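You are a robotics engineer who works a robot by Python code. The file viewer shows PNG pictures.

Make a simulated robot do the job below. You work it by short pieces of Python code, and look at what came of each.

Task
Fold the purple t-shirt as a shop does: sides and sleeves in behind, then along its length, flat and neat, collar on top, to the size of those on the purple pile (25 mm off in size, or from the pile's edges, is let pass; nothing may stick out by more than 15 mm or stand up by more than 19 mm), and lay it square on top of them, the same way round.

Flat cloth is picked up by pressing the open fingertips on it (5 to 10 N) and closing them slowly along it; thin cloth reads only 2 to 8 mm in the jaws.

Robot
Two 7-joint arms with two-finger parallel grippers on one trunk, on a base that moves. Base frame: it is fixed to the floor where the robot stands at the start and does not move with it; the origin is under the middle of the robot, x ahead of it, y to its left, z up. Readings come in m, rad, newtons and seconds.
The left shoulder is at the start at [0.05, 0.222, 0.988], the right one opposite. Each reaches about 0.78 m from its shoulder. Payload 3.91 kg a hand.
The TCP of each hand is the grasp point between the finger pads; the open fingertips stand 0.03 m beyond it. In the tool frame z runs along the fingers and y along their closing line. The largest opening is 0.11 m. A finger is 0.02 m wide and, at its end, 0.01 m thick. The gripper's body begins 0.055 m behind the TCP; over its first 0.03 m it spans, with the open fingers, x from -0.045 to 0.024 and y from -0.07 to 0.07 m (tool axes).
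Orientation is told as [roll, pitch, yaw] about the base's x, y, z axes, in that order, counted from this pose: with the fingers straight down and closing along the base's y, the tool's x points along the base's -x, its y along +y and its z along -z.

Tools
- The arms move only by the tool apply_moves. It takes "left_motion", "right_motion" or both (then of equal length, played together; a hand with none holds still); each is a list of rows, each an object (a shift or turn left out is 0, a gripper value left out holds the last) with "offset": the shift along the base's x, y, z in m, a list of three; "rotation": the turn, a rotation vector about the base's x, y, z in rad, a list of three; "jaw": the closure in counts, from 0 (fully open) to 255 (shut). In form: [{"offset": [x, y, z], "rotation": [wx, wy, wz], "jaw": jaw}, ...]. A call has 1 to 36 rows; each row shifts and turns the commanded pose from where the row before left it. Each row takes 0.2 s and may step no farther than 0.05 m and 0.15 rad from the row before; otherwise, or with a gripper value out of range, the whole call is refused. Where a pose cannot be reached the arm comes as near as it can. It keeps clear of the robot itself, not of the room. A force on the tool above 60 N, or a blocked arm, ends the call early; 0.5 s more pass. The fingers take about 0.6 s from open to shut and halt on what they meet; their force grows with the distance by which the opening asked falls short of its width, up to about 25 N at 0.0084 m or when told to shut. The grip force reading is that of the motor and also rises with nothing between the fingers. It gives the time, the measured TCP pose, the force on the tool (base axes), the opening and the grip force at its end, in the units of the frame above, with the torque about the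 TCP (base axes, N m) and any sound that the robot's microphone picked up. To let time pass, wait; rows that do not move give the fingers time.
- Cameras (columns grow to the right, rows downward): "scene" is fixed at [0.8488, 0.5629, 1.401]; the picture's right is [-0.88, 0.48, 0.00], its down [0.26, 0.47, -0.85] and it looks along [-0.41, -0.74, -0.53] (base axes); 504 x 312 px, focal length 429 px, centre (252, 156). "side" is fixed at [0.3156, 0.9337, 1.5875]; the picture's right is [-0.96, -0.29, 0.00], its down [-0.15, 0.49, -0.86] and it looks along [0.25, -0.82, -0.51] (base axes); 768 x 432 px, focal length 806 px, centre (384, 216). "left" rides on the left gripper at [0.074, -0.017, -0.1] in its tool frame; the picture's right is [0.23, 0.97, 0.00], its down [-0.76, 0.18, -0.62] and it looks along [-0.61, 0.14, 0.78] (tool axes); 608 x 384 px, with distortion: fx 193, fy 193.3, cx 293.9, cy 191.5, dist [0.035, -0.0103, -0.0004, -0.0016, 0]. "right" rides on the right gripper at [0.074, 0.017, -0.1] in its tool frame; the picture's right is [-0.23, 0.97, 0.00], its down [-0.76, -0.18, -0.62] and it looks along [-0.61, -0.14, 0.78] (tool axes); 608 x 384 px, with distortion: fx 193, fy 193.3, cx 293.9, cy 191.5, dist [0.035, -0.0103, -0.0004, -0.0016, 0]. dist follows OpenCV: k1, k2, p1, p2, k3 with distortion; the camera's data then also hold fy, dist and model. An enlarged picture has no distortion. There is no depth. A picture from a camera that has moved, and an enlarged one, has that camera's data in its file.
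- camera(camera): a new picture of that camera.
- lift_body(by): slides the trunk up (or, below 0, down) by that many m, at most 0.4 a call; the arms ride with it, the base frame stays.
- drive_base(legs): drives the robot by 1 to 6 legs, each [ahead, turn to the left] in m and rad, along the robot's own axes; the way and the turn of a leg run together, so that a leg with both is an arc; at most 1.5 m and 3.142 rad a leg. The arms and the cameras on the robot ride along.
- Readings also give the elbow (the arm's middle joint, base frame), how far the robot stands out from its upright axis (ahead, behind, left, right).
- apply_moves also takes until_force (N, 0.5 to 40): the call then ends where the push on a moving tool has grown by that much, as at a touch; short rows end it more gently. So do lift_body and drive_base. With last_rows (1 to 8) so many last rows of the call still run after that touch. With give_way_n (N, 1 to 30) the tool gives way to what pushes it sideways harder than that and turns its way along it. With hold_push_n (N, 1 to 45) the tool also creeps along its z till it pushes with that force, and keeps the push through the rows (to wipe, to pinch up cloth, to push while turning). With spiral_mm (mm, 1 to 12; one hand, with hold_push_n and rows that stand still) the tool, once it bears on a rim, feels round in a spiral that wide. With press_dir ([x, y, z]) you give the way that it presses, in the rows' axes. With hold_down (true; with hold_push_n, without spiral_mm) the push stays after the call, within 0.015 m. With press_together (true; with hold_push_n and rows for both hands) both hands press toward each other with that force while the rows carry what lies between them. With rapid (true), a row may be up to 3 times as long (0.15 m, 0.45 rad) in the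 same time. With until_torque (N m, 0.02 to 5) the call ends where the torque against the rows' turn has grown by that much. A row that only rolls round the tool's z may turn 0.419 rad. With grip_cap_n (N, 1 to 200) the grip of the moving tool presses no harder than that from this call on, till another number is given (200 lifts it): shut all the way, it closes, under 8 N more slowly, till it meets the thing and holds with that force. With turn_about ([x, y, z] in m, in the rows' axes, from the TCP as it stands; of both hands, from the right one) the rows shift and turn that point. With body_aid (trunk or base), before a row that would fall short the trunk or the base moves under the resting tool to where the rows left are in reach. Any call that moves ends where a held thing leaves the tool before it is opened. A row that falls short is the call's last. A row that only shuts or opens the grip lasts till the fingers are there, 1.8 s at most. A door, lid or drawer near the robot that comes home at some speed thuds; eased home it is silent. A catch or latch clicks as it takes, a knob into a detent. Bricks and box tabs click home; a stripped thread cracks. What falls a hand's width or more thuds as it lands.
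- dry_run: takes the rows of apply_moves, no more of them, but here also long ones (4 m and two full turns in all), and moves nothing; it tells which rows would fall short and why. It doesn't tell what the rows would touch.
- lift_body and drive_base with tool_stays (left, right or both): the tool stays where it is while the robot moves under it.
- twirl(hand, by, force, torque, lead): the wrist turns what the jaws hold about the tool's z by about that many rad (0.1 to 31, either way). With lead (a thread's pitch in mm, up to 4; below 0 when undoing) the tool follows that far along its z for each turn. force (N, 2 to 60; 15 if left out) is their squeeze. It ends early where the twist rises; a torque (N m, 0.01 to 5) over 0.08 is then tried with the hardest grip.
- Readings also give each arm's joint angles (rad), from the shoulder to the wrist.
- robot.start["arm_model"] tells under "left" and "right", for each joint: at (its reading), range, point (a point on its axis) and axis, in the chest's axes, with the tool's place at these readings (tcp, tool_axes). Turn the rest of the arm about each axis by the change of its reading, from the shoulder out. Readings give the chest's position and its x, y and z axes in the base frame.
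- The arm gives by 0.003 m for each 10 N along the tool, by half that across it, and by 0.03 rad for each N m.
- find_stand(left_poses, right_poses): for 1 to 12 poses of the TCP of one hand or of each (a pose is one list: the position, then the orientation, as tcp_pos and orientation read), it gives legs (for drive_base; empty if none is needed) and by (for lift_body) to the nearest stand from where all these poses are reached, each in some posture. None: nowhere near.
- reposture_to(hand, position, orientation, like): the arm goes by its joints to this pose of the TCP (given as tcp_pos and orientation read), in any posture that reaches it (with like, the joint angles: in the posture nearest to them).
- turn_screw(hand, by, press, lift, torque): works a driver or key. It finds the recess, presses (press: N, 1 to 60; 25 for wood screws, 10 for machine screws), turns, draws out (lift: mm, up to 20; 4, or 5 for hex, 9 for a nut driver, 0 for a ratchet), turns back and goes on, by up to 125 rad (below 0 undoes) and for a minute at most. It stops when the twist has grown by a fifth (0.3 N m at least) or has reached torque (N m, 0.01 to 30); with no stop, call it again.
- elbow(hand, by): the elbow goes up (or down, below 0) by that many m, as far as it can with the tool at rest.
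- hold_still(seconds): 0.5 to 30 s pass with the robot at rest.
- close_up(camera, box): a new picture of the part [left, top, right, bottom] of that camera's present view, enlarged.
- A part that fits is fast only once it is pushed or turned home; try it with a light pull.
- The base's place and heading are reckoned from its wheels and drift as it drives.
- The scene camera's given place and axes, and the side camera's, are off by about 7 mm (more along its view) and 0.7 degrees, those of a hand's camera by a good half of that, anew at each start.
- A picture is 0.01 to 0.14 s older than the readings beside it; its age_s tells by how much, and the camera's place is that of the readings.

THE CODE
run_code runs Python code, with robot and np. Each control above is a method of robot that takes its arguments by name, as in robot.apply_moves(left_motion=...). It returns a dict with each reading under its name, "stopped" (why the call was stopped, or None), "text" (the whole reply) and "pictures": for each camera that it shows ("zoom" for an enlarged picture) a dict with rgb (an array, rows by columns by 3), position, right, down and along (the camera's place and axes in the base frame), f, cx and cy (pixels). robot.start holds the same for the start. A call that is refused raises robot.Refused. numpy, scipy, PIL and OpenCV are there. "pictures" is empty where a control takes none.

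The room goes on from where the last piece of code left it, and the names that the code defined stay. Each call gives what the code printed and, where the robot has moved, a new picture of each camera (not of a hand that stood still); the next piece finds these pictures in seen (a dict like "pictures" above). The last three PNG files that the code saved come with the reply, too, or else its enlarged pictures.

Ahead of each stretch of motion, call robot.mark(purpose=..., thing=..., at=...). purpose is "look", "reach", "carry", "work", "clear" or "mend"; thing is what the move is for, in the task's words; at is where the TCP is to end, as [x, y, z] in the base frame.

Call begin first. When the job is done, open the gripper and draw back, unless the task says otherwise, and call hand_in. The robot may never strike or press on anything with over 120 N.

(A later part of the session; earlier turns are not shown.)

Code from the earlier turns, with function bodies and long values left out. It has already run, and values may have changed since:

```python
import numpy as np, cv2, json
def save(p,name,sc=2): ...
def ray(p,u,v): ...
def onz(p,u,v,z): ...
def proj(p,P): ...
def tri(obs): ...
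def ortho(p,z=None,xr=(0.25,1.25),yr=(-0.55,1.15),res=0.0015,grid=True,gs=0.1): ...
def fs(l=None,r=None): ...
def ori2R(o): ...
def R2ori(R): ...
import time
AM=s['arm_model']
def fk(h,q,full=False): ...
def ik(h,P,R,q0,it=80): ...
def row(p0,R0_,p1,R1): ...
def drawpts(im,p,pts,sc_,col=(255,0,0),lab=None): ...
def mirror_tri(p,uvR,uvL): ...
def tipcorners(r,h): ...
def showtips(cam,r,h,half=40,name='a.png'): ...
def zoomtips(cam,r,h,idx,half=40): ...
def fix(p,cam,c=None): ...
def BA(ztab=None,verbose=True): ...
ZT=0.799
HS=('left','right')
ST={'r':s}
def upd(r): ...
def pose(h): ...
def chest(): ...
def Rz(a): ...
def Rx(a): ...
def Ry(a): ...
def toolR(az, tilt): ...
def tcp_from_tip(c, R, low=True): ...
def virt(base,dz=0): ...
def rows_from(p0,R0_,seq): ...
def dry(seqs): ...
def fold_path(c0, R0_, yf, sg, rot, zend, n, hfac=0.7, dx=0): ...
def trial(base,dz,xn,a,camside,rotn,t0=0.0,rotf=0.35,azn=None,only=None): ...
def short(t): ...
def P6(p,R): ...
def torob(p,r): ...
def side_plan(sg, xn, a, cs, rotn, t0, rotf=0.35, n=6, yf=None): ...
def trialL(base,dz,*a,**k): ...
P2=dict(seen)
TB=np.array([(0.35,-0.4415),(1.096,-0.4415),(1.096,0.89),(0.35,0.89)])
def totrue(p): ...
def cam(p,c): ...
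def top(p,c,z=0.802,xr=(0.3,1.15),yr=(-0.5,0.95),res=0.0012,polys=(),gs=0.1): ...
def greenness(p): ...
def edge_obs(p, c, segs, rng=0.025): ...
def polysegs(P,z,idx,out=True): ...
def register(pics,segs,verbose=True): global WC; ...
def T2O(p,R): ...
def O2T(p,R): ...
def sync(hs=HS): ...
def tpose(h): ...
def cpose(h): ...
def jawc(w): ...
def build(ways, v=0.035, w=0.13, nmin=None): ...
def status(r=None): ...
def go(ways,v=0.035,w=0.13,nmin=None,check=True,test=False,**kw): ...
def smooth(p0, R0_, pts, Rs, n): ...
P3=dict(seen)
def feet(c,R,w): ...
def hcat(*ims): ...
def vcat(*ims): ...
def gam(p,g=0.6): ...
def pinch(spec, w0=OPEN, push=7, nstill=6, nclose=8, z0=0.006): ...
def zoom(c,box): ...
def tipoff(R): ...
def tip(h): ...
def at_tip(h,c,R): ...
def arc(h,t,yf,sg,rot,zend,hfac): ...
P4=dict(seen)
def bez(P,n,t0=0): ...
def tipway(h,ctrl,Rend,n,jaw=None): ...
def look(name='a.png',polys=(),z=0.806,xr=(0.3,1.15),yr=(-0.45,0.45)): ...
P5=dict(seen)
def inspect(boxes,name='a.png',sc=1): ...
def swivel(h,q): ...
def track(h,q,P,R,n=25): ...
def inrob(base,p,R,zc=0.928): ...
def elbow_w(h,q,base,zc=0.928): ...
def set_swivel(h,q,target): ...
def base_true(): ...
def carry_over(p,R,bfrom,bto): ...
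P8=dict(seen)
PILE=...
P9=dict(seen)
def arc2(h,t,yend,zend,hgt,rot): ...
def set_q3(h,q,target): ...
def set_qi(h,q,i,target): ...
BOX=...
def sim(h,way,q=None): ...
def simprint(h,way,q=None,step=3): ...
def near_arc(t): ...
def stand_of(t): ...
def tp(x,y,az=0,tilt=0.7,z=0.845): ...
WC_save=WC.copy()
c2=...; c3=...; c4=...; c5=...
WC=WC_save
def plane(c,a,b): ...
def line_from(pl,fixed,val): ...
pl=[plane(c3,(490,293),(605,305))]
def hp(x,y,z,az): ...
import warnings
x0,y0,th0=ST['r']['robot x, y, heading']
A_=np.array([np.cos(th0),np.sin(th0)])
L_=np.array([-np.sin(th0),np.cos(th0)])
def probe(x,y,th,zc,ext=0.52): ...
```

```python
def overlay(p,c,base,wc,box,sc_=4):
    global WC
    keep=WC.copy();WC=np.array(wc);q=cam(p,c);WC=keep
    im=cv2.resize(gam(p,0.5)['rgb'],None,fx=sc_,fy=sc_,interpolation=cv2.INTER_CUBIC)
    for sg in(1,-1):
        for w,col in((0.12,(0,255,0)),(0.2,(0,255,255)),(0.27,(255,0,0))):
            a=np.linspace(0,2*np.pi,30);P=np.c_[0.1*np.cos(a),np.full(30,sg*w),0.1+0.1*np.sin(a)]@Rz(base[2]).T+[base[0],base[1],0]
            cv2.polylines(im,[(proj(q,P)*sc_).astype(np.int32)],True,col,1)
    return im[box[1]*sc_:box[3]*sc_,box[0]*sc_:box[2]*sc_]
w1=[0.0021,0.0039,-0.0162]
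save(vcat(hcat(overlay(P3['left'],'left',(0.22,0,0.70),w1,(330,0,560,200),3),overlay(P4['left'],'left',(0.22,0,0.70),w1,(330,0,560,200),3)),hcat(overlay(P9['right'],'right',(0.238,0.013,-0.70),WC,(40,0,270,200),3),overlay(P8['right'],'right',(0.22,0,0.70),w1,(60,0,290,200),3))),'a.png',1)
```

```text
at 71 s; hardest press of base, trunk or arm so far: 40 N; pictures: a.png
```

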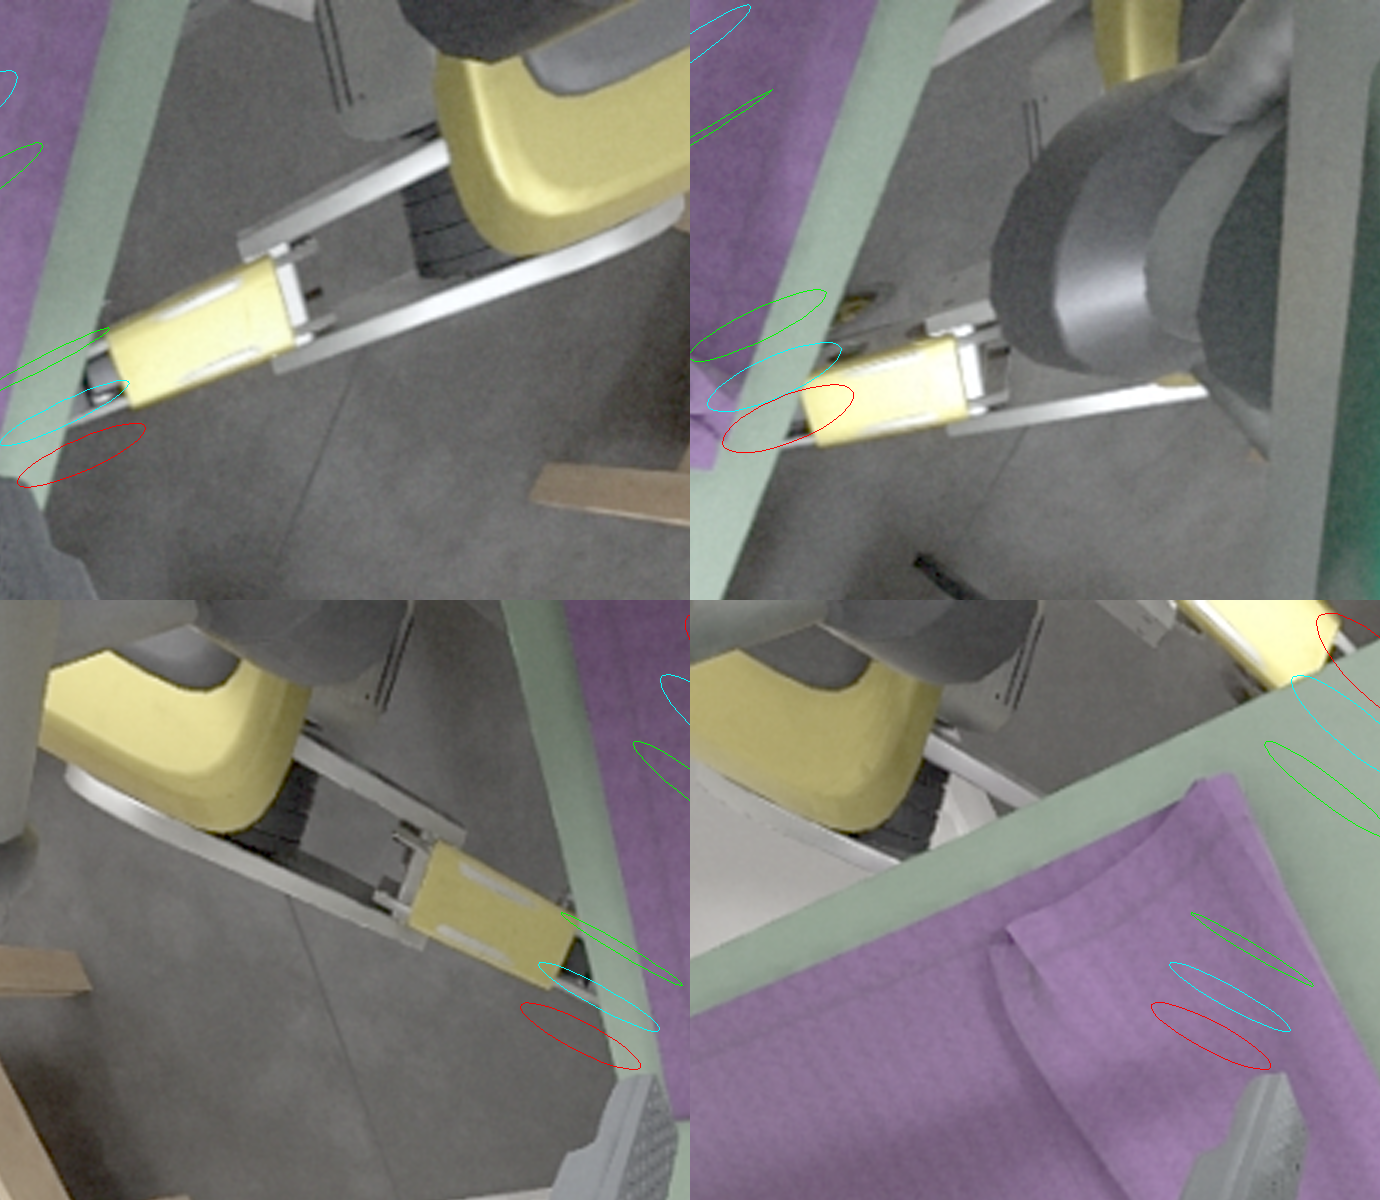

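```python
t0=time.time();RES={}
for i in range(-5,2):
    for j in range(-4,2):
        p=np.array([x0,y0])+0.075*(i*A_+j*L_)
        if not(-0.12<p[0]<0.26 and -0.26<p[1]<0.24): continue
        line=''
        for k in(-1,0,1,2,3,4):
            o=probe(*p,th0+k*0.5236,0.926,0.53)
            ok=(not isinstance(o,str)) and np.linalg.norm(o[:2]-p)<0.02 and abs(o[2]-th0-k*0.5236)<0.05
            RES[i,j,k]=ok;line+='Y' if ok else ('.' if isinstance(o,str) else 'o')
        print(np.round(p,3),line)
        if time.time()-t0>200: break
print([round(th0+k*0.5236,2) for k in(-1,0,1,2,3,4)],time.time()-t0)
```

```text
[-0.09   0.209] oo....
[-0.083  0.104] ooooo.
[-0.033  0.16 ] ooYYY.
[0.016 0.217] o.....
[-0.075 -0.002] ooooo.
[-0.026  0.054] ooooo.
[0.023 0.111] oooYY.
[0.072 0.167] oo....
[0.122 0.224] ......
[-0.068 -0.108] YYooo.
[-0.019 -0.052] ooooo.
[0.03  0.005] ooooo.
[0.08  0.062] ooooY.
[0.129 0.118] oo....
[0.178 0.175] ......
[-0.012 -0.157] ...oo.
[ 0.038 -0.101] YYooo.
[ 0.087 -0.044] ooooo.
[0.136 0.012] oYYYY.
[0.185 0.069] .oYY..
[0.235 0.125] ......
[ 0.045 -0.207] ....o.
[ 0.094 -0.15 ] ....o.
[ 0.143 -0.094] YYYYY.
[ 0.193 -0.037] ..YY..
[0.242 0.02 ] .Y....
[ 0.101 -0.256] ......
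[ 0.151 -0.199] ......
[ 0.2   -0.143] ......
[ 0.249 -0.086] ......
[-1.24, -0.72, -0.19, 0.33, 0.85, 1.38] 23.29124093055725
at 71 s; hardest press of base, trunk or arm so far: 40 N; pictures: scene, side
```

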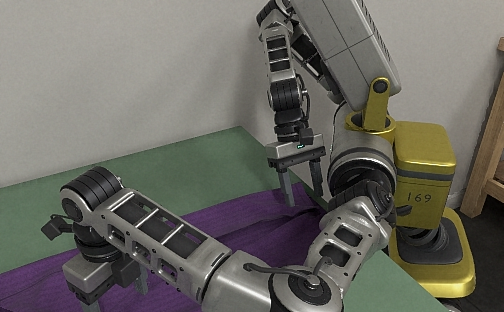

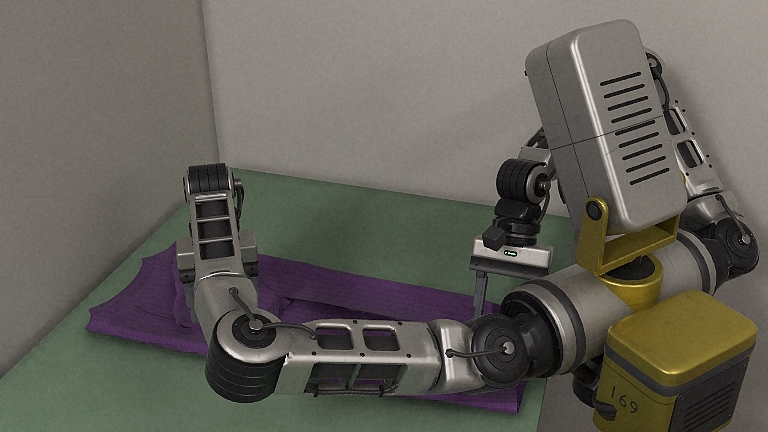

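```python
def edgeR(az,pitch,side):
    # fingers point along az, pitched down; jaws close up/down; camera to the left (side=+1) or right (-1)
    z=np.array([np.cos(pitch)*np.cos(az),np.cos(pitch)*np.sin(az),-np.sin(pitch)]);x=side*np.array([-np.sin(az),np.cos(az),0])
    return np.c_[x,np.cross(z,x),z]
def upn(R): return R[:,1]*np.sign(R[2,1]+1e-9*R[0,1])
def tcp_mid(c,R): return np.array(c,float)-0.03*R[:,2]
def tcp_upper(c,R,w): return np.array(c,float)-0.03*R[:,2]-w/2*upn(R)
RG=np.array(AM['left']['range'])
def chain(h,q,items,zc=0.928,show=True):
    for name,base,p,R in items:
        q,e=track(h,q,*inrob(base,p,R,zc),n=15)
        if show: print('  %-9s'%name,np.round(q,2),'e%.3f'%e,'marg %.2f'%np.min(np.minimum(q-RG[:,0],RG[:,1]-q)),'elbow',np.round(elbow_w(h,q,base,zc),2),'sw %d'%swivel(h,q))
    return q
def plan(h,side,B,BF,azh,azf,azp):
    y=0.072 if h=='left' else -0.085;yf=0.09 if h=='left' else -0.085;yp=0.685 if h=='left' else 0.51
    R35=edgeR(azh,0.61,side);I=[]
    I.append(('ready',B,tcp_mid([0.40,y+(0.1 if h=='left' else -0.02),0.95],R35),R35))
    I.append(('press',B,tcp_upper([0.425,y,0.806],R35,0.11),R35))
    I.append(('slid',B,tcp_upper([0.337,y,0.806],R35,0.11),R35))
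    I.append(('shut',B,tcp_mid([0.337,y,0.803],R35),R35))
    R=edgeR(azh,0.95,side);I.append(('high',B,tcp_mid([0.21,y,1.13],R),R))
    R=edgeR(azh,0.9,side);I.append(('lay hem',B,tcp_mid([0.57,y,0.85],R),R))
    R=edgeR(azf,0.45,side);I.append(('fold open',B,tcp_upper([0.36,yf,0.835],R,0.11),R));I.append(('fold shut',B,tcp_mid([0.34,yf,0.805],R),R))
    I.append(('hang',B,tcp_mid([0.45,yf,1.17],R),R))
    R=edgeR(azp,0.45,side);I.append(('touch',BF,tcp_mid([0.60,yp,1.15],R),R));I.append(('laid',BF,tcp_mid([0.865,yp,0.90],R),R))
    return I
B=(-0.15,0.115,0.0);BF=(0.24,0.10,0.42)
for h,sides,az in(('left',(1,-1),(0.0,0.1,0.45)),('right',(-1,1),(0.15,0.5,0.78))):
    for sd in sides:
        print(h,sd);chain(h,np.array(ST['r'][h+'_joint angles']),plan(h,sd,B,BF,*az))
```

```text
left 1
  ready     [ 2.    0.46 -1.57  1.83 -2.09  1.47  2.97] e0.000 marg 0.03 elbow [0.15 0.45 1.04] sw 11
  press     [ 1.26  0.13 -1.38  1.72 -2.82  1.65  2.97] e0.000 marg 0.03 elbow [0.18 0.36 0.84] sw -18
  slid      [ 1.18  0.11 -1.33  1.99 -2.83  1.92  2.97] e0.022 marg 0.03 elbow [0.18 0.35 0.82] sw -24
  shut      [ 1.24  0.09 -1.29  1.92 -2.83  1.9   2.95] e0.000 marg 0.03 elbow [0.18 0.34 0.84] sw -23
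  high      [ 2.55  0.04 -1.36  1.25 -1.29  1.89  2.87] e0.000 marg 0.12 elbow [0.06 0.33 1.18] sw 33
  lay hem   [ 1.77 -0.26 -1.75  0.36 -1.7   1.13  2.28] e0.043 marg 0.14 elbow [0.18 0.24 0.98] sw 14
  fold open [ 1.29  0.13 -1.35  1.93 -2.83  1.91  2.97] e0.048 marg 0.03 elbow [0.19 0.36 0.85] sw -18
  fold shut [ 1.32  0.13 -1.34  1.93 -2.83  1.93  2.97] e0.039 marg 0.03 elbow [0.19 0.36 0.86] sw -18
  hang      [ 2.08 -0.2  -0.93  0.78 -2.58  1.64  2.38] e0.000 marg 0.20 elbow [0.15 0.26 1.08] sw -16
  touch     [ 1.77  0.82 -0.58  1.38 -2.21  1.65  1.81] e0.000 marg 0.35 elbow [0.3  0.6  0.99] sw -55
  laid      [ 1.46  0.32 -0.78  0.65 -2.51  0.81  1.82] e0.000 marg 0.36 elbow [0.42 0.51 0.91] sw -43
left -1
  ready     [ 2.31  0.41 -1.92  1.83 -1.9   1.21 -0.05] e0.000 marg 0.64 elbow [0.11 0.44 1.11] sw 31
  press     [ 1.94  0.01 -2.09  1.72 -2.27  1.24  0.42] e0.000 marg 0.41 elbow [0.18 0.32 1.03] sw 35
  slid      [ 1.99 -0.03 -2.03  2.   -2.25  1.45  0.63] e0.000 marg 0.37 elbow [0.18 0.31 1.04] sw 34
  shut      [ 2.05  0.04 -1.98  1.92 -2.17  1.38  0.47] e0.000 marg 0.44 elbow [0.17 0.33 1.06] sw 35
  high      [ 2.57  0.04 -1.38  1.25 -1.27  1.87 -0.28] e0.000 marg 0.13 elbow [0.06 0.33 1.18] sw 35
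  lay hem   [ 1.77 -0.26 -1.77  0.36 -1.68  1.13 -0.86] e0.043 marg 0.14 elbow [0.18 0.24 0.98] sw 16
  fold open [ 1.98 -0.04 -2.06  1.94 -2.34  1.57  0.67] e0.000 marg 0.36 elbow [0.18 0.31 1.04] sw 35
  fold shut [ 2.02 -0.01 -2.03  1.95 -2.3   1.56  0.63] e0.000 marg 0.39 elbow [0.17 0.32 1.05] sw 35
  hang      [ 2.37 -0.12 -1.66  0.78 -1.82  1.39 -0.58] e0.000 marg 0.28 elbow [0.11 0.28 1.14] sw 30
  touch     [ 2.4   1.01 -1.63  1.38 -1.69  1.24 -1.17] e0.000 marg 0.57 elbow [0.21 0.59 1.05] sw -16
  laid      [ 1.75  0.41 -1.75  0.65 -1.84  0.57 -1.06] e0.000 marg 0.62 elbow [0.41 0.53 0.97] sw 8
right -1
  ready     [ 2.67  0.69 -2.54  2.13 -2.24  0.73 -2.97] e0.068 marg 0.03 elbow [ 0.02 -0.29  1.13] sw 40
  press     [ 2.23  0.81 -2.54  2.13 -2.68  0.73 -2.89] e0.000 marg 0.03 elbow [ 0.08 -0.32  1.05] sw 34
  slid      [ 2.26  1.03 -2.54  2.47 -2.75  0.96 -2.95] e0.000 marg 0.03 elbow [ 0.04 -0.36  1.02] sw 25
  shut      [ 2.42  0.91 -2.54  2.37 -2.55  0.87 -2.97] e0.004 marg 0.03 elbow [ 0.04 -0.34  1.06] sw 30
  high      [ 2.94  0.6  -2.54  2.27 -1.88  0.73 -2.97] e0.256 marg 0.03 elbow [-0.03 -0.27  1.17] sw 49
  lay hem   [ 2.16  0.43 -2.54  1.5  -2.28  0.41 -2.97] e0.123 marg 0.03 elbow [ 0.14 -0.22  1.07] sw 48
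  fold open [ 2.31  1.   -2.54  2.27 -2.83  0.56 -2.97] e0.062 marg 0.03 elbow [ 0.04 -0.35  1.03] sw 27
  fold shut [ 2.34  1.   -2.54  2.29 -2.83  0.56 -2.97] e0.050 marg 0.03 elbow [ 0.03 -0.35  1.04] sw 26
  hang      [ 2.77  0.66 -2.54  1.72 -2.45  0.13 -2.97] e0.164 marg 0.03 elbow [ 0.   -0.28  1.15] sw 38
  touch     [ 2.94 -0.13 -2.26  1.26 -1.48  0.61 -2.97] e0.229 marg 0.03 elbow [ 0.42 -0.01  1.21] sw 84
  laid      [ 2.08 -0.26 -2.54  0.95 -2.04  0.3  -2.97] e0.043 marg 0.03 elbow [0.58 0.1  1.05] sw 66
right 1
  ready     [ 2.54  0.93 -2.24  1.98 -1.79  0.86 -0.56] e0.000 marg 0.33 elbow [ 0.02 -0.34  1.08] sw 19
  press     [ 2.06  0.94 -2.31  2.13 -2.61  0.81  0.03] e0.000 marg 0.25 elbow [ 0.07 -0.34  1.  ] sw 23
  slid      [ 2.11  1.12 -2.35  2.47 -2.72  1.01  0.07] e0.000 marg 0.05 elbow [ 0.03 -0.37  0.99] sw 18
  shut      [ 2.23  1.05 -2.3   2.37 -2.48  0.95 -0.04] e0.000 marg 0.15 elbow [ 0.04 -0.36  1.02] sw 19
  high      [ 2.93  0.78 -1.9   1.67 -0.98  1.67 -0.84] e0.000 marg 0.04 elbow [-0.05 -0.3   1.15] sw 14
  lay hem   [ 1.96  0.4  -2.07  0.92 -1.3   0.89 -1.22] e0.000 marg 0.49 elbow [ 0.16 -0.21  1.02] sw 26
  fold open [ 2.03  1.37 -2.25  2.28 -2.63  0.42 -0.46] e0.000 marg 0.23 elbow [-0.03 -0.4   0.95] sw 10
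  fold shut [ 2.08  1.33 -2.24  2.29 -2.55  0.47 -0.48] e0.000 marg 0.22 elbow [-0.02 -0.39  0.96] sw 10
  hang      [ 2.49  0.69 -1.92  1.17 -1.02  0.96 -1.57] e0.000 marg 0.48 elbow [ 0.05 -0.28  1.12] sw 8
  touch     [ 2.46 -0.37 -1.57  0.76 -1.62  1.19 -0.63] e0.001 marg 0.03 elbow [0.48 0.1  1.14] sw 39
  laid      [ 1.79 -0.24 -1.87  0.54 -1.81  0.59 -0.83] e0.000 marg 0.16 elbow [0.59 0.11 0.98] sw 22
at 71 s; hardest press of base, trunk or arm so far: 40 N; pictures: none, as the robot has not moved
```

```python
def plan(h,B,B2,ph=0.65,pf=0.5,pl=0.9):
    L=h=='left';side=-1 if L else 1;y=0.072 if L else -0.085;yf=0.09 if L else -0.085;azh=-0.25 if L else 0.2;azf=-0.15 if L else 0.3
    R=edgeR(azh,ph,side);I=[]
    I.append(('ready',B,tcp_mid([0.40,y+(0.05 if L else 0.0),0.95],R),R))
    I.append(('press',B,tcp_upper([0.425,y,0.806],R,0.11),R));I.append(('slid',B,tcp_upper([0.337,y,0.806],R,0.11),R));I.append(('shut',B,tcp_mid([0.337,y,0.803],R),R))
    R=edgeR(azh,1.0,side);I.append(('high',B,tcp_mid([0.23,y,1.16],R),R))
    R=edgeR(azh,pl,side);I.append(('lay hem',B2,tcp_mid([0.57,y,0.85],R),R));I.append(('brush',B2,tcp_mid([0.63,y,0.83],R),R))
    R=edgeR(azf,pf,side);I.append(('fold open',B,tcp_upper([0.375,yf,0.835],R,0.11),R));I.append(('fold shut',B,tcp_mid([0.34,yf,0.805],R),R))
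    I.append(('hang',B,tcp_mid([0.45,yf,1.17],R),R))
    return I
for B,B2,zc,pl in(((-0.09,0.11,-0.1),(-0.09,0.11,-0.1),1.08,0.75),((-0.17,0.115,-0.05),(0.0,0.107,-0.05),0.928,1.2)):
    print(B,zc)
    for h in HS: print(h);chain(h,np.array(ST['r'][h+'_joint angles']),plan(h,B,B2,pl=pl),zc)
```

```text
(-0.09, 0.11, -0.1) 1.08
left
  ready     [ 2.09  0.49 -2.08  2.22 -2.35  1.18  0.28] e0.000 marg 0.29 elbow [0.23 0.43 1.2 ] sw 28
  press     [ 1.59  0.21 -2.26  1.94 -2.82  1.26  0.58] e0.000 marg 0.04 elbow [0.28 0.34 1.07] sw 26
  slid      [ 1.55  0.11 -2.29  2.15 -2.83  1.55  0.73] e0.000 marg 0.03 elbow [0.28 0.31 1.06] sw 22
  shut      [ 1.67  0.16 -2.21  2.14 -2.72  1.45  0.63] e0.000 marg 0.14 elbow [0.28 0.33 1.1 ] sw 24
  high      [ 2.35  0.3  -1.3   1.9  -1.27  1.73 -0.02] e0.000 marg 0.27 elbow [0.19 0.37 1.29] sw 25
  lay hem   [ 1.6   0.26 -1.89  1.31 -2.29  0.87 -0.27] e0.000 marg 0.57 elbow [0.28 0.35 1.08] sw 15
  brush     [ 1.51  0.11 -1.87  0.89 -2.13  0.71 -0.54] e0.000 marg 0.51 elbow [0.28 0.31 1.06] sw 14
  fold open [ 1.64  0.06 -2.37  2.09 -2.83  1.6   0.86] e0.000 marg 0.03 elbow [0.28 0.3  1.09] sw 31
  fold shut [ 1.67  0.06 -2.33  2.14 -2.79  1.64  0.84] e0.000 marg 0.08 elbow [0.28 0.3  1.1 ] sw 30
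  hang      [ 2.36  0.39 -1.81  1.79 -1.91  1.26 -0.11] e0.000 marg 0.60 elbow [0.19 0.4  1.28] sw 30
right
  ready     [ 2.35  0.76 -2.47  2.24 -2.46  0.71  0.11] e0.000 marg 0.10 elbow [ 0.09 -0.33  1.23] sw 34
  press     [ 0.05  0.4  -0.29  2.04 -2.83  1.07 -1.4 ] e0.018 marg 0.03 elbow [-0.04 -0.23  0.8 ] sw -62
  slid      [-0.3  -0.37  0.19  2.32 -2.83  1.21 -2.29] e0.010 marg 0.03 elbow [-0.12 -0.01  0.81] sw -113
  shut      [-0.13 -0.37  0.22  2.32 -2.83  1.35 -2.26] e0.029 marg 0.03 elbow [-0.07 -0.01  0.8 ] sw -113
  high      [ 1.95  0.81 -0.85  2.13 -1.29  1.98 -0.46] e0.000 marg 0.03 elbow [ 0.11 -0.34  1.17] sw -20
  lay hem   [ 1.22  0.55 -1.28  1.35 -2.31  0.89 -0.96] e0.000 marg 0.55 elbow [ 0.17 -0.28  1.  ] sw -15
  brush     [ 1.26  0.33 -1.28  0.91 -2.18  0.74 -1.21] e0.000 marg 0.69 elbow [ 0.2  -0.22  1.  ] sw -17
  fold open [-0.12  0.56 -0.29  2.22 -2.83  0.81 -1.34] e0.000 marg 0.03 elbow [-0.09 -0.27  0.82] sw -52
  fold shut [-0.14  0.51 -0.26  2.29 -2.83  0.9  -1.39] e0.000 marg 0.03 elbow [-0.09 -0.25  0.82] sw -56
  hang      [ 1.25  0.32 -0.29  1.86 -2.41  1.8  -1.28] e0.000 marg 0.20 elbow [ 0.2  -0.23  1.01] sw -64
(-0.17, 0.115, -0.05) 0.928
left
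  ready     [ 2.24  0.43 -1.88  1.73 -1.84  1.05 -0.32] e0.000 marg 0.68 elbow [0.12 0.43 1.1 ] sw 26
  press     [ 1.91  0.26 -2.06  1.8  -2.37  1.02  0.17] e0.000 marg 0.49 elbow [0.17 0.38 1.02] sw 28
  slid      [ 1.94  0.26 -2.03  2.11 -2.41  1.26  0.37] e0.000 marg 0.40 elbow [0.17 0.38 1.03] sw 28
  shut      [ 2.01  0.27 -1.98  1.99 -2.28  1.17  0.22] e0.000 marg 0.52 elbow [0.16 0.38 1.05] sw 28
  high      [ 2.57  0.08 -1.47  1.04 -1.19  1.81 -0.68] e0.000 marg 0.20 elbow [0.05 0.33 1.18] sw 30
  lay hem   [ 1.97  0.14 -1.77  1.19 -1.43  1.34 -0.73] e0.000 marg 0.54 elbow [0.34 0.33 1.04] sw 19
  brush     [ 1.86 -0.   -1.77  0.8  -1.43  1.32 -0.97] e0.000 marg 0.40 elbow [0.35 0.29 1.01] sw 17
  fold open [ 1.96  0.25 -2.07  2.03 -2.52  1.31  0.45] e0.000 marg 0.35 elbow [0.17 0.38 1.03] sw 30
  fold shut [ 2.    0.24 -2.04  2.06 -2.46  1.33  0.43] e0.000 marg 0.40 elbow [0.16 0.38 1.04] sw 30
  hang      [ 2.36  0.05 -1.67  0.85 -1.65  1.24 -0.8 ] e0.000 marg 0.45 elbow [0.1  0.32 1.14] sw 24
right
  ready     [ 2.44  0.77 -2.18  1.82 -1.66  0.79 -0.68] e0.000 marg 0.38 elbow [ 0.01 -0.31  1.09] sw 24
  press     [ 2.04  0.84 -2.27  1.98 -2.46  0.68 -0.12] e0.000 marg 0.30 elbow [ 0.05 -0.33  1.01] sw 25
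  slid      [ 2.09  1.03 -2.29  2.34 -2.58  0.87 -0.05] e0.000 marg 0.18 elbow [ 0.01 -0.36  1.  ] sw 19
  shut      [ 2.19  0.95 -2.26  2.22 -2.36  0.82 -0.15] e0.000 marg 0.30 elbow [ 0.02 -0.35  1.03] sw 21
  high      [ 2.82  0.6  -1.92  1.34 -0.94  1.68 -1.07] e0.000 marg 0.15 elbow [-0.05 -0.27  1.17] sw 18
  lay hem   [ 2.2   0.52 -2.15  1.42 -1.18  1.13 -1.07] e0.000 marg 0.42 elbow [ 0.25 -0.26  1.08] sw 29
  brush     [ 2.04  0.38 -2.12  1.07 -1.13  1.14 -1.24] e0.000 marg 0.45 elbow [ 0.29 -0.22  1.05] sw 29
  fold open [ 2.04  1.06 -2.25  2.2  -2.73  0.66 -0.08] e0.000 marg 0.13 elbow [ 0.   -0.37  0.99] sw 18
  fold shut [ 2.11  1.06 -2.25  2.25 -2.66  0.7  -0.1 ] e0.000 marg 0.20 elbow [-0.   -0.37  1.  ] sw 18
  hang      [ 2.48  0.5  -1.97  1.04 -1.11  0.98 -1.38] e0.000 marg 0.49 elbow [ 0.03 -0.24  1.14] sw 18
at 71 s; hardest press of base, trunk or arm so far: 40 N; pictures: none, as the robot has not moved
```

```python
b1,zc=base_true();BH=np.array([-0.20,0.118,-0.05])
RL=edgeR(-0.25,0.65,-1);RR=edgeR(0.2,0.65,1)
pL,rL=carry_over(tcp_mid([0.37,0.16,0.94],RL),RL,BH,b1)
pl,Rl_=cpose('left');pr,Rr_=cpose('right')
A=smooth(pl,Rl_,[pl+[0,-0.08,0.1],pL],[rL],16)
Bq=smooth(pr,Rr_,[pr+[0.01,-0.025,0.035]],[Rx(-0.12)@Rr_],16)
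ways={'left':[(p,R,0) for p,R in A],'right':[(p,R,0) for p,R in Bq]}
print(pL);simprint('left',ways['left'],step=5);simprint('right',ways['right'],step=8)
go(ways,v=0.05,w=0.15,test=True)
def legs_end(b,legs,k=1.0):
    x,y,th=b;P=[]
    for a,t in legs:
        for i in range(20):
            x+=a/20*np.cos(th+t*k/40);y+=a/20*np.sin(th+t*k/40);th+=t*k/20;P.append((x,y,th))
    return np.array(P)
legs=[[-0.06,0.0],[-0.14,0.66],[-0.26,0.0]];P=legs_end(b1,legs)
print(P[[19,39,59]],'hip corner y max',max(y+0.2*np.sin(-t)+0.16*np.cos(t) for x,y,t in P),'leg dist',min(np.hypot(x-0.21,y-0.417) for x,y,t in P))
```

```text
[ 0.70161193 -0.28033157  0.95815559]
   [ 2.39  1.26 -2.09  1.65 -1.35  1.78 -0.07] e0.0000 elbow [0.66  0.311 0.998] sw -1 rob [0.13 0.5  0.07]
   [ 2.43  1.15 -2.01  1.8  -1.44  1.61 -0.24] e0.0001 elbow [0.663 0.291 1.025] sw 1 rob [0.15 0.49 0.1 ]
   [ 2.36  0.91 -1.93  1.91 -1.61  1.3  -0.33] e0.0001 elbow [0.673 0.228 1.062] sw 12 rob [0.19 0.45 0.14]
   [ 2.24  0.55 -1.9   1.81 -1.87  1.04 -0.35] e0.0001 elbow [0.67  0.12  1.085] sw 23 rob [0.26 0.36 0.16]
   [ 2.34  0.13 -1.62  2.05 -0.66  0.98 -0.56] e0.0000 elbow [ 0.284 -0.343  1.132] sw 37 rob [ 0.27 -0.24  0.21]
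   [ 2.37  0.14 -1.61  2.   -0.63  1.08 -0.58] e0.0000 elbow [ 0.277 -0.341  1.139] sw 37 rob [ 0.26 -0.24  0.21]
16 rows: every row is in reach
[[ 0.1916619   0.05156577 -0.70084565]
 [ 0.06352852  0.10138868 -0.04084565]
 [-0.19625463  0.1120056  -0.04084565]] hip corner y max 0.3118854787979065 leg dist 0.33780510793997415
at 71 s; hardest press of base, trunk or arm so far: 40 N; pictures: scene, side
```

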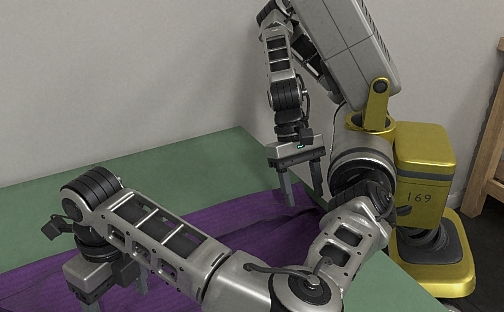

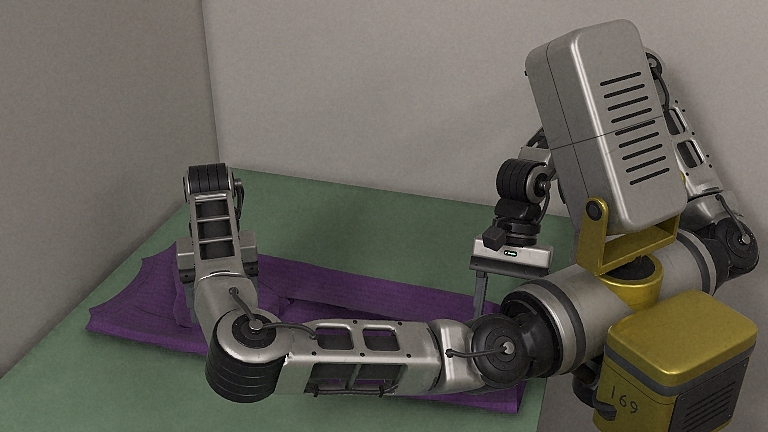

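```python
robot.mark(purpose='reach',thing='hem of the purple t-shirt',at=[0.37,0.08,0.78])
r=go(ways,v=0.05,w=0.15)
if r and not r['stopped'] and 'leant' not in r['text']:
    PC=dict((c,robot.camera(camera=c)['pictures'][c]) for c in('left','right'))
    r=upd(robot.drive_base(legs=[[-0.06,0.0],[-0.14,0.675],[-0.26,0.0]]));sync();status();print(base_true())
    look('b.png',[BOX],z=0.806)
```

```text
t 75.0 stopped None chest [0.2388, 0.018, 0.9267]
left tcp [ 0.7019 -0.2807  0.9576] err [ 0.2 -0.3 -0.6] 0.005 F [-0.9, 3.1, -1.6] w 0.1102 0.0 elbow [0.671, 0.12, 1.087] q [2.248, 0.539, -1.916, 1.812, -1.868, 1.028, -0.333]
right tcp [ 0.4322 -0.0446  0.9061] err [ 0.6  0.6 -0.4] 0.002 F [0.6, 0.5, 1.0] w 0.1102 0.1 elbow [0.276, -0.337, 1.138] q [2.361, 0.14, -1.604, 1.997, -0.642, 1.087, -0.576]
["left joints allow a turn about the tool's z of: [2.618, -3.491]", "right joints allow a turn about the tool's z of: [1.571, -2.793]", 'hardest press of base, trunk or arm so far: 40 N', 'stops so far: 2']
t 79.3 stopped None chest [-0.187, 0.1181, 0.9267]
left tcp [0.3563 0.1722 0.9578] err [0. 0. 0.] 0.0 F [-0.4, -1.6, -1.8] w 0.1102 0.1 elbow [0.085, 0.469, 1.087] q [2.246, 0.543, -1.915, 1.812, -1.868, 1.028, -0.333]
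right tcp [-9.000e-04  1.859e-01  9.062e-01] err [0. 0. 0.] 0.0 F [0.5, 1.4, 1.4] w 0.1102 0.1 elbow [0.065, -0.134, 1.137] q [2.36, 0.14, -1.604, 1.995, -0.644, 1.089, -0.578]
['hardest press of base, trunk or arm so far: 40 N', 'stops so far: 2']
(array([-0.18915172,  0.10840863, -0.0210573 ]), np.float64(0.9267))
at 79 s; hardest press of base, trunk or arm so far: 40 N; pictures: scene, right, left, side, b.png
```

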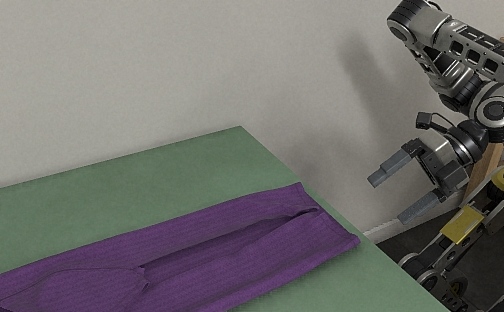

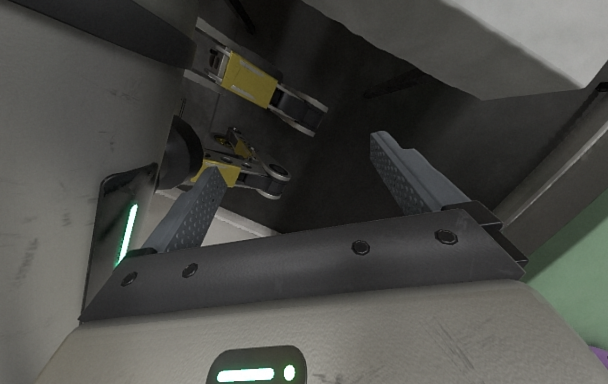

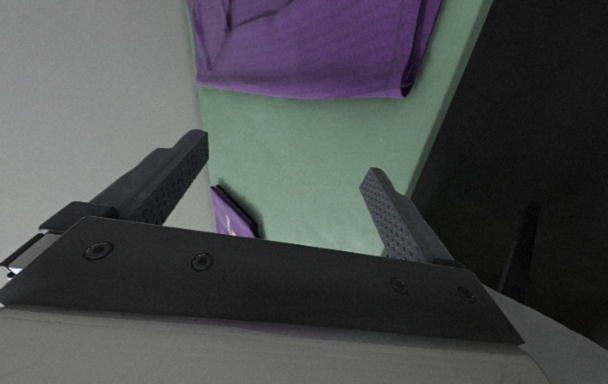

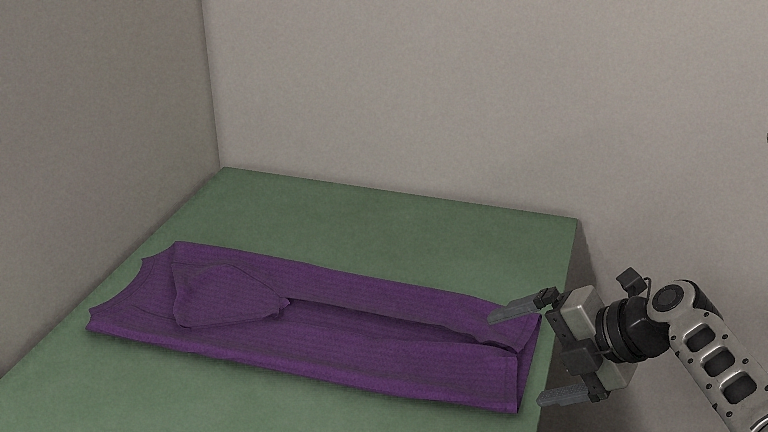

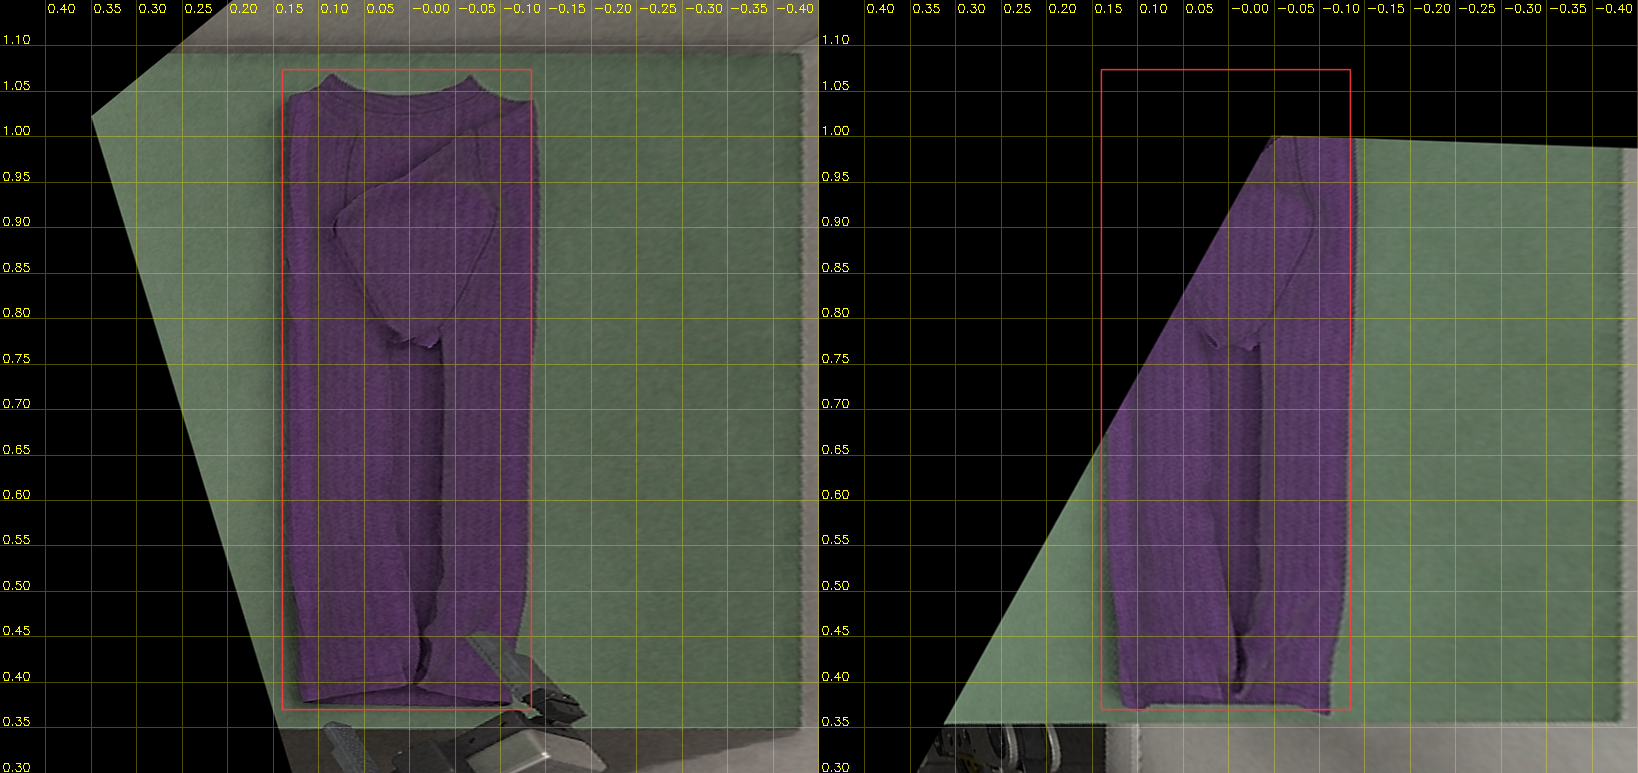

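```python
PD=dict(seen)
def showtips2(c,h,half=30):
    p=robot.camera(camera=c)['pictures'][c];C=tipcorners(ST['r'],h);C=C@Rz(WC[2]).T+[WC[0],WC[1],0]
    uv=proj(cam(p,c),C);m=uv.mean(0);H,W=p['rgb'].shape[:2];half=max(half,np.abs(uv-m).max()*1.2)
    z=zoom(c,[int(max(0,m[0]-half*1.5)),int(max(0,m[1]-half)),int(min(W,m[0]+half*1.5)),int(min(H,m[1]+half))]);im=z['rgb'].copy()
    for i,(u,v) in enumerate(proj(cam(z,c),C)): cv2.circle(im,(int(u),int(v)),2,(255,0,0),-1);cv2.putText(im,str(i),(int(u)+3,int(v)+10),0,0.4,(255,255,0),1)
    return z,im
za,ia=showtips2('scene','left');zb,ib=showtips2('side','left')
save(hcat(ia,ib),'a.png',1.3)
z1=zoom('right',[170,0,608,280]);z2=zoom('left',[380,0,608,340])
save(vcat(gam(z1,0.5)['rgb'],gam(z2,0.5)['rgb']),'b.png',1.8)
save(top(PD['left'],'left',z=ZT,polys=[BOX,TB,PILE]),'c.png',1)
```

```text
at 79 s; hardest press of base, trunk or arm so far: 40 N; pictures: a.png, b.png, c.png
```

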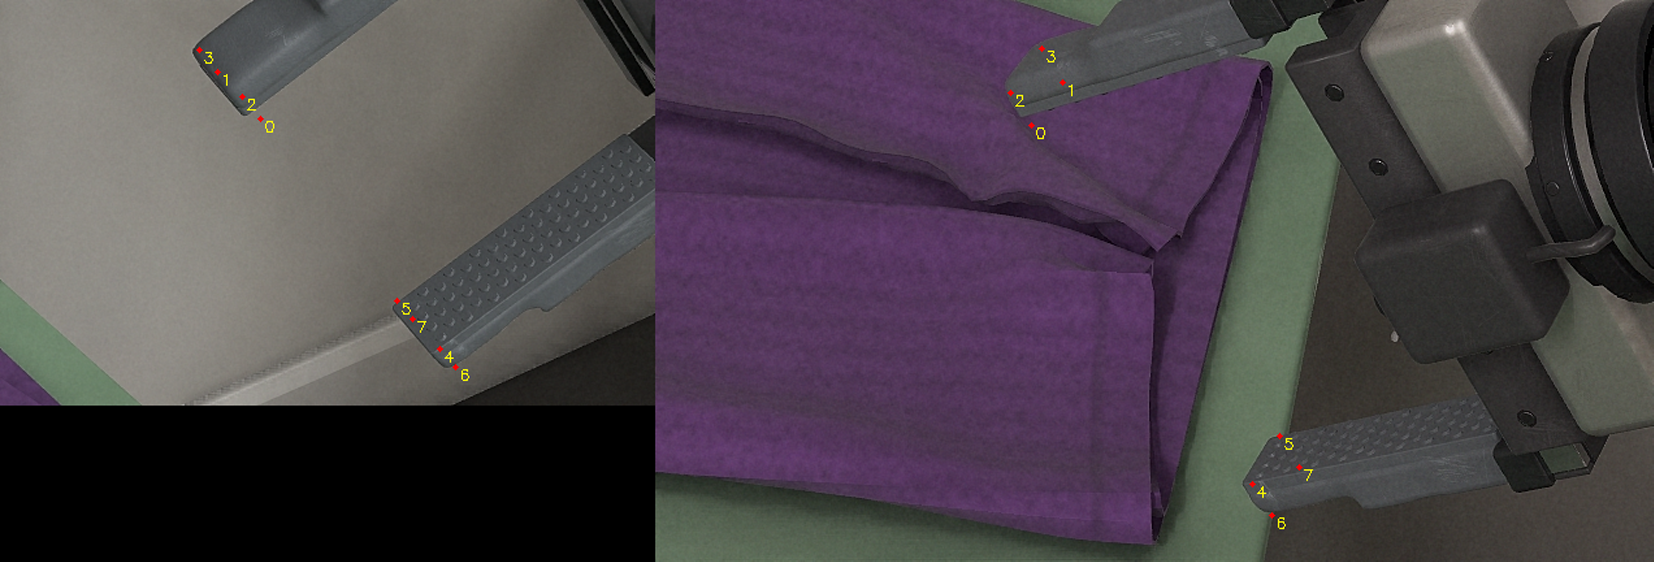

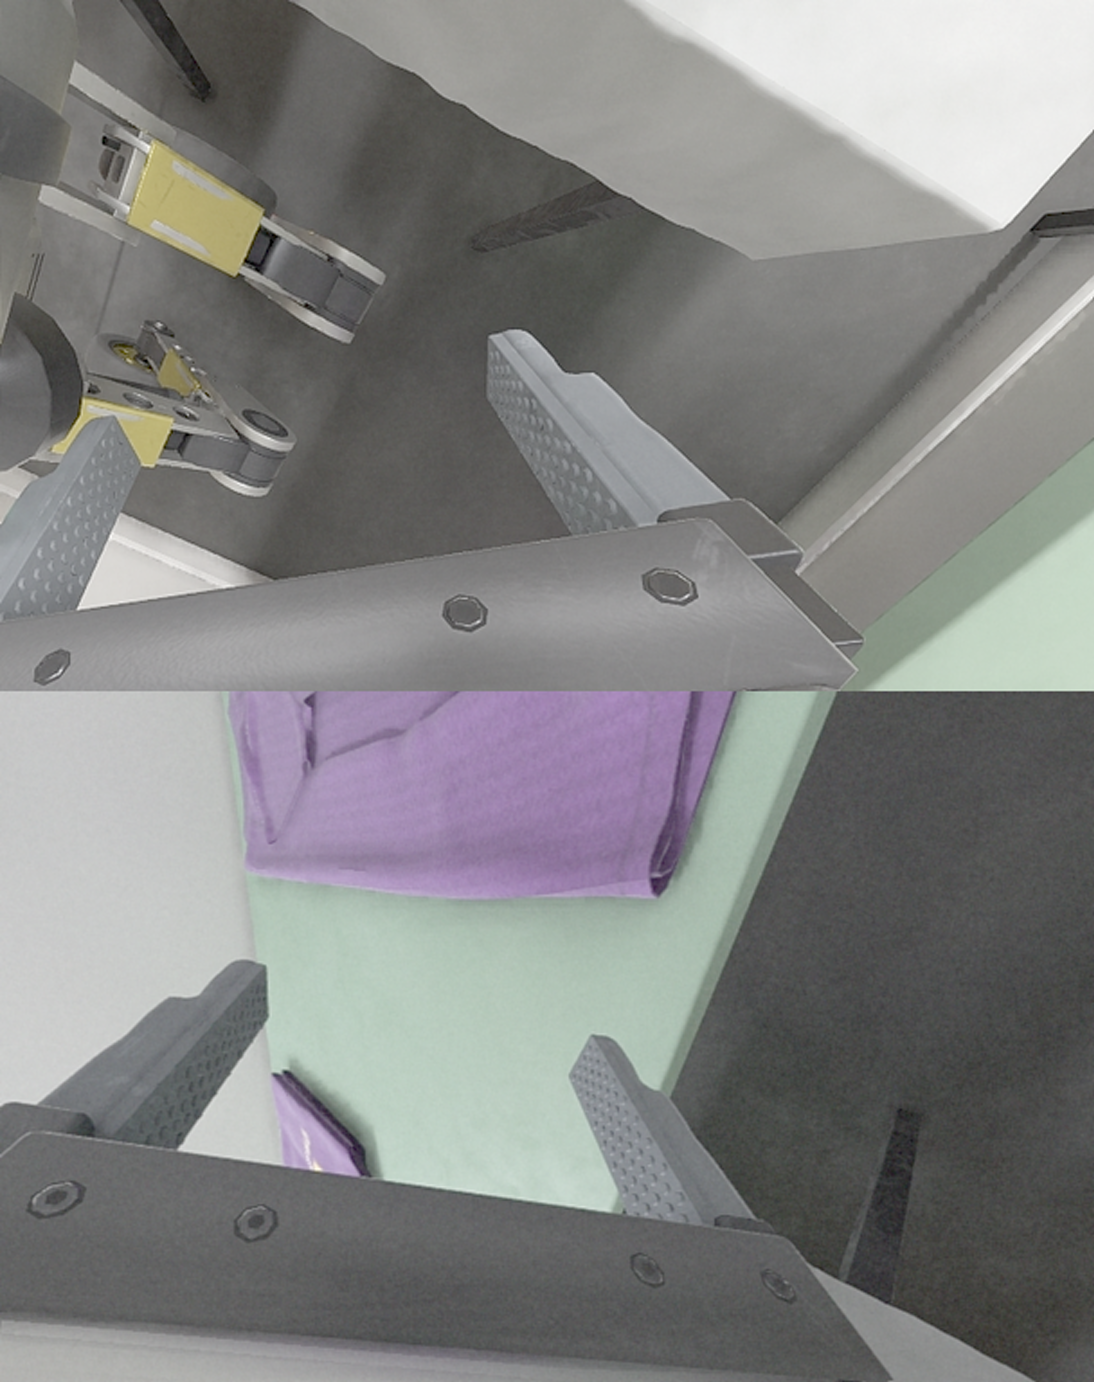

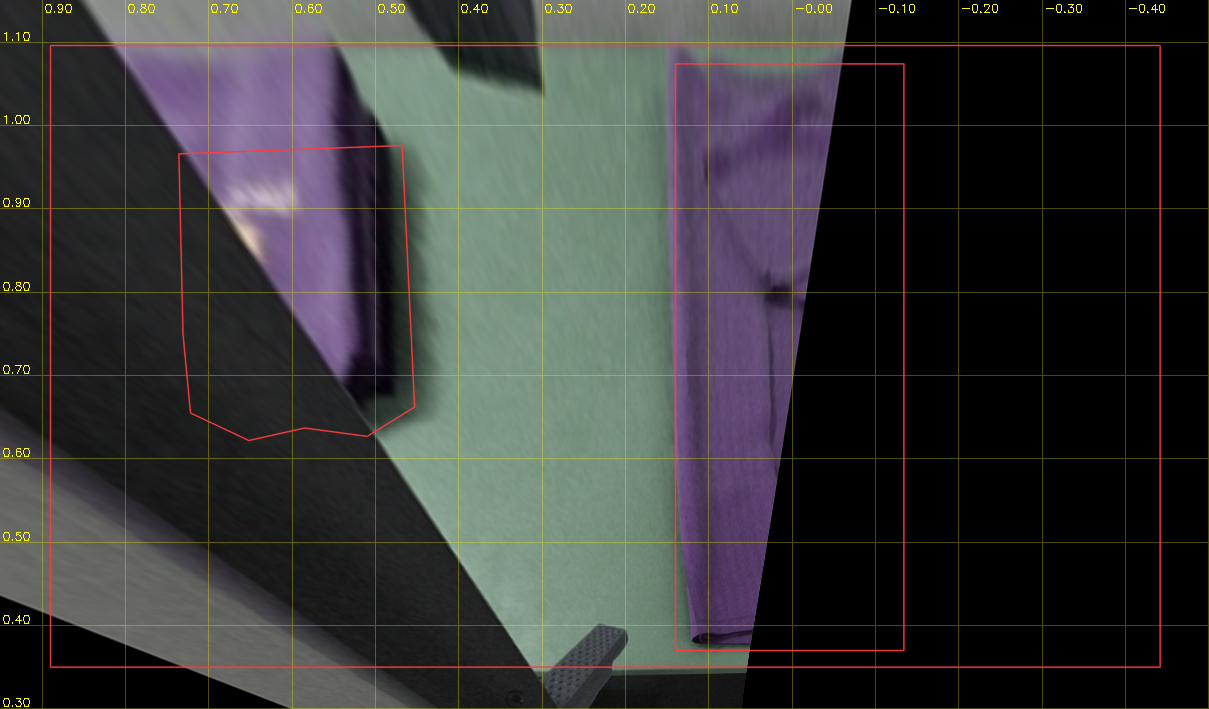

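```python
Z1,Z2=cam(z1,'right'),cam(z2,'left')
print('side table leg foot',tri([(Z1,478/1.8,246/1.8),(Z2,905/1.8,(1110-691)/1.8)]),onz(Z1,478/1.8,246/1.8,0),'rear leg',onz(Z1,205/1.8,97/1.8,0))
print('skirt corner',onz(Z1,755/1.8,260/1.8,0.633),'top corner',[np.round(onz(Z1,1003/1.8,228/1.8,z),3) for z in(0.74,0.76)])
print('slab underside',[np.round(onz(Z2,835/1.8,(693-691)/1.8,z),3) for z in(0.77,0.78)],'top edge',np.round(onz(Z2,812/1.8,2/1.8,ZT),3))
B,zc=base_true();YH={'left':0.083,'right':-0.071}
def hem_items(h,az,p):
    side=-1 if h=='left' else 1;y=YH[h];R=edgeR(az,p,side)
    return [('ready',B,tcp_upper([0.36,y,0.86],R,0.11),R),('press',B,tcp_upper([0.425,y,0.806],R,0.11),R),('slid',B,tcp_upper([0.355,y,0.806],R,0.11),R),('shut',B,tcp_mid([0.343,y,0.803],R),R)]
for h,azs in(('left',(-0.3,-0.45)),('right',(0.0,0.15))):
    for az in azs:
        print(h,az);chain(h,np.array(ST['r'][h+'_joint angles']),hem_items(h,az,0.55),zc)
```

```text
side table leg foot (array([ 0.19607487,  0.41777723, -0.02225176]), [array([-0.7,  0.6]), array([-0.9,  0.6])]) [0.19262872 0.41638534 0.        ] rear leg [-0.37070523  0.4053785   0.        ]
skirt corner [0.24129684 0.37494565 0.633     ] top corner [array([0.262, 0.394, 0.74 ]), array([0.242, 0.382, 0.76 ])]
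slab underside [array([0.351, 0.042, 0.77 ]), array([0.348, 0.045, 0.78 ])] top edge [0.35  0.05  0.799]
left -0.3
  ready     [ 2.    0.36 -2.    2.04 -2.45  1.1   0.21] e0.000 marg 0.41 elbow [0.13 0.41 1.04] sw 27
  press     [ 1.85  0.31 -2.07  1.78 -2.57  0.93  0.18] e0.000 marg 0.29 elbow [0.15 0.4  1.  ] sw 26
  slid      [ 1.87  0.34 -2.06  2.04 -2.62  1.14  0.3 ] e0.000 marg 0.24 elbow [0.14 0.41 1.  ] sw 25
  shut      [ 1.96  0.33 -2.    1.98 -2.47  1.09  0.21] e0.000 marg 0.39 elbow [0.14 0.4  1.03] sw 26
left -0.45
  ready     [ 1.97  0.48 -1.99  2.06 -2.49  0.94  0.06] e0.000 marg 0.37 elbow [0.12 0.45 1.02] sw 23
  press     [ 1.81  0.42 -2.04  1.78 -2.61  0.77  0.03] e0.000 marg 0.26 elbow [0.14 0.43 0.98] sw 23
  slid      [ 1.82  0.47 -2.02  2.06 -2.69  0.98  0.14] e0.000 marg 0.18 elbow [0.14 0.44 0.99] sw 21
  shut      [ 1.92  0.44 -1.98  2.   -2.51  0.94  0.06] e0.000 marg 0.35 elbow [0.13 0.43 1.01] sw 23
right 0.0
  ready     [ 2.37  0.62 -2.49  2.24 -2.51  0.97  0.44] e0.000 marg 0.08 elbow [ 0.04 -0.28  1.09] sw 40
  press     [ 2.13  0.53 -2.48  1.96 -2.65  0.87  0.48] e0.000 marg 0.09 elbow [ 0.08 -0.26  1.05] sw 42
  slid      [ 2.19  0.61 -2.5   2.24 -2.71  1.05  0.55] e0.000 marg 0.07 elbow [ 0.07 -0.28  1.06] sw 39
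  shut      [ 2.32  0.61 -2.48  2.2  -2.55  0.95  0.44] e0.000 marg 0.08 elbow [ 0.05 -0.28  1.09] sw 40
right 0.15
  ready     [ 2.3   0.83 -2.41  2.24 -2.57  0.85  0.18] e0.000 marg 0.15 elbow [ 0.02 -0.33  1.06] sw 30
  press     [ 2.06  0.71 -2.38  1.96 -2.72  0.74  0.25] e0.000 marg 0.15 elbow [ 0.07 -0.3   1.02] sw 32
  slid      [ 2.11  0.84 -2.4   2.24 -2.79  0.91  0.29] e0.000 marg 0.07 elbow [ 0.04 -0.33  1.02] sw 29
  shut      [ 2.24  0.8  -2.39  2.2  -2.6   0.85  0.2 ] e0.000 marg 0.18 elbow [ 0.03 -0.32  1.05] sw 30
at 79 s; hardest press of base, trunk or arm so far: 40 N; pictures: none, as the robot has not moved
```

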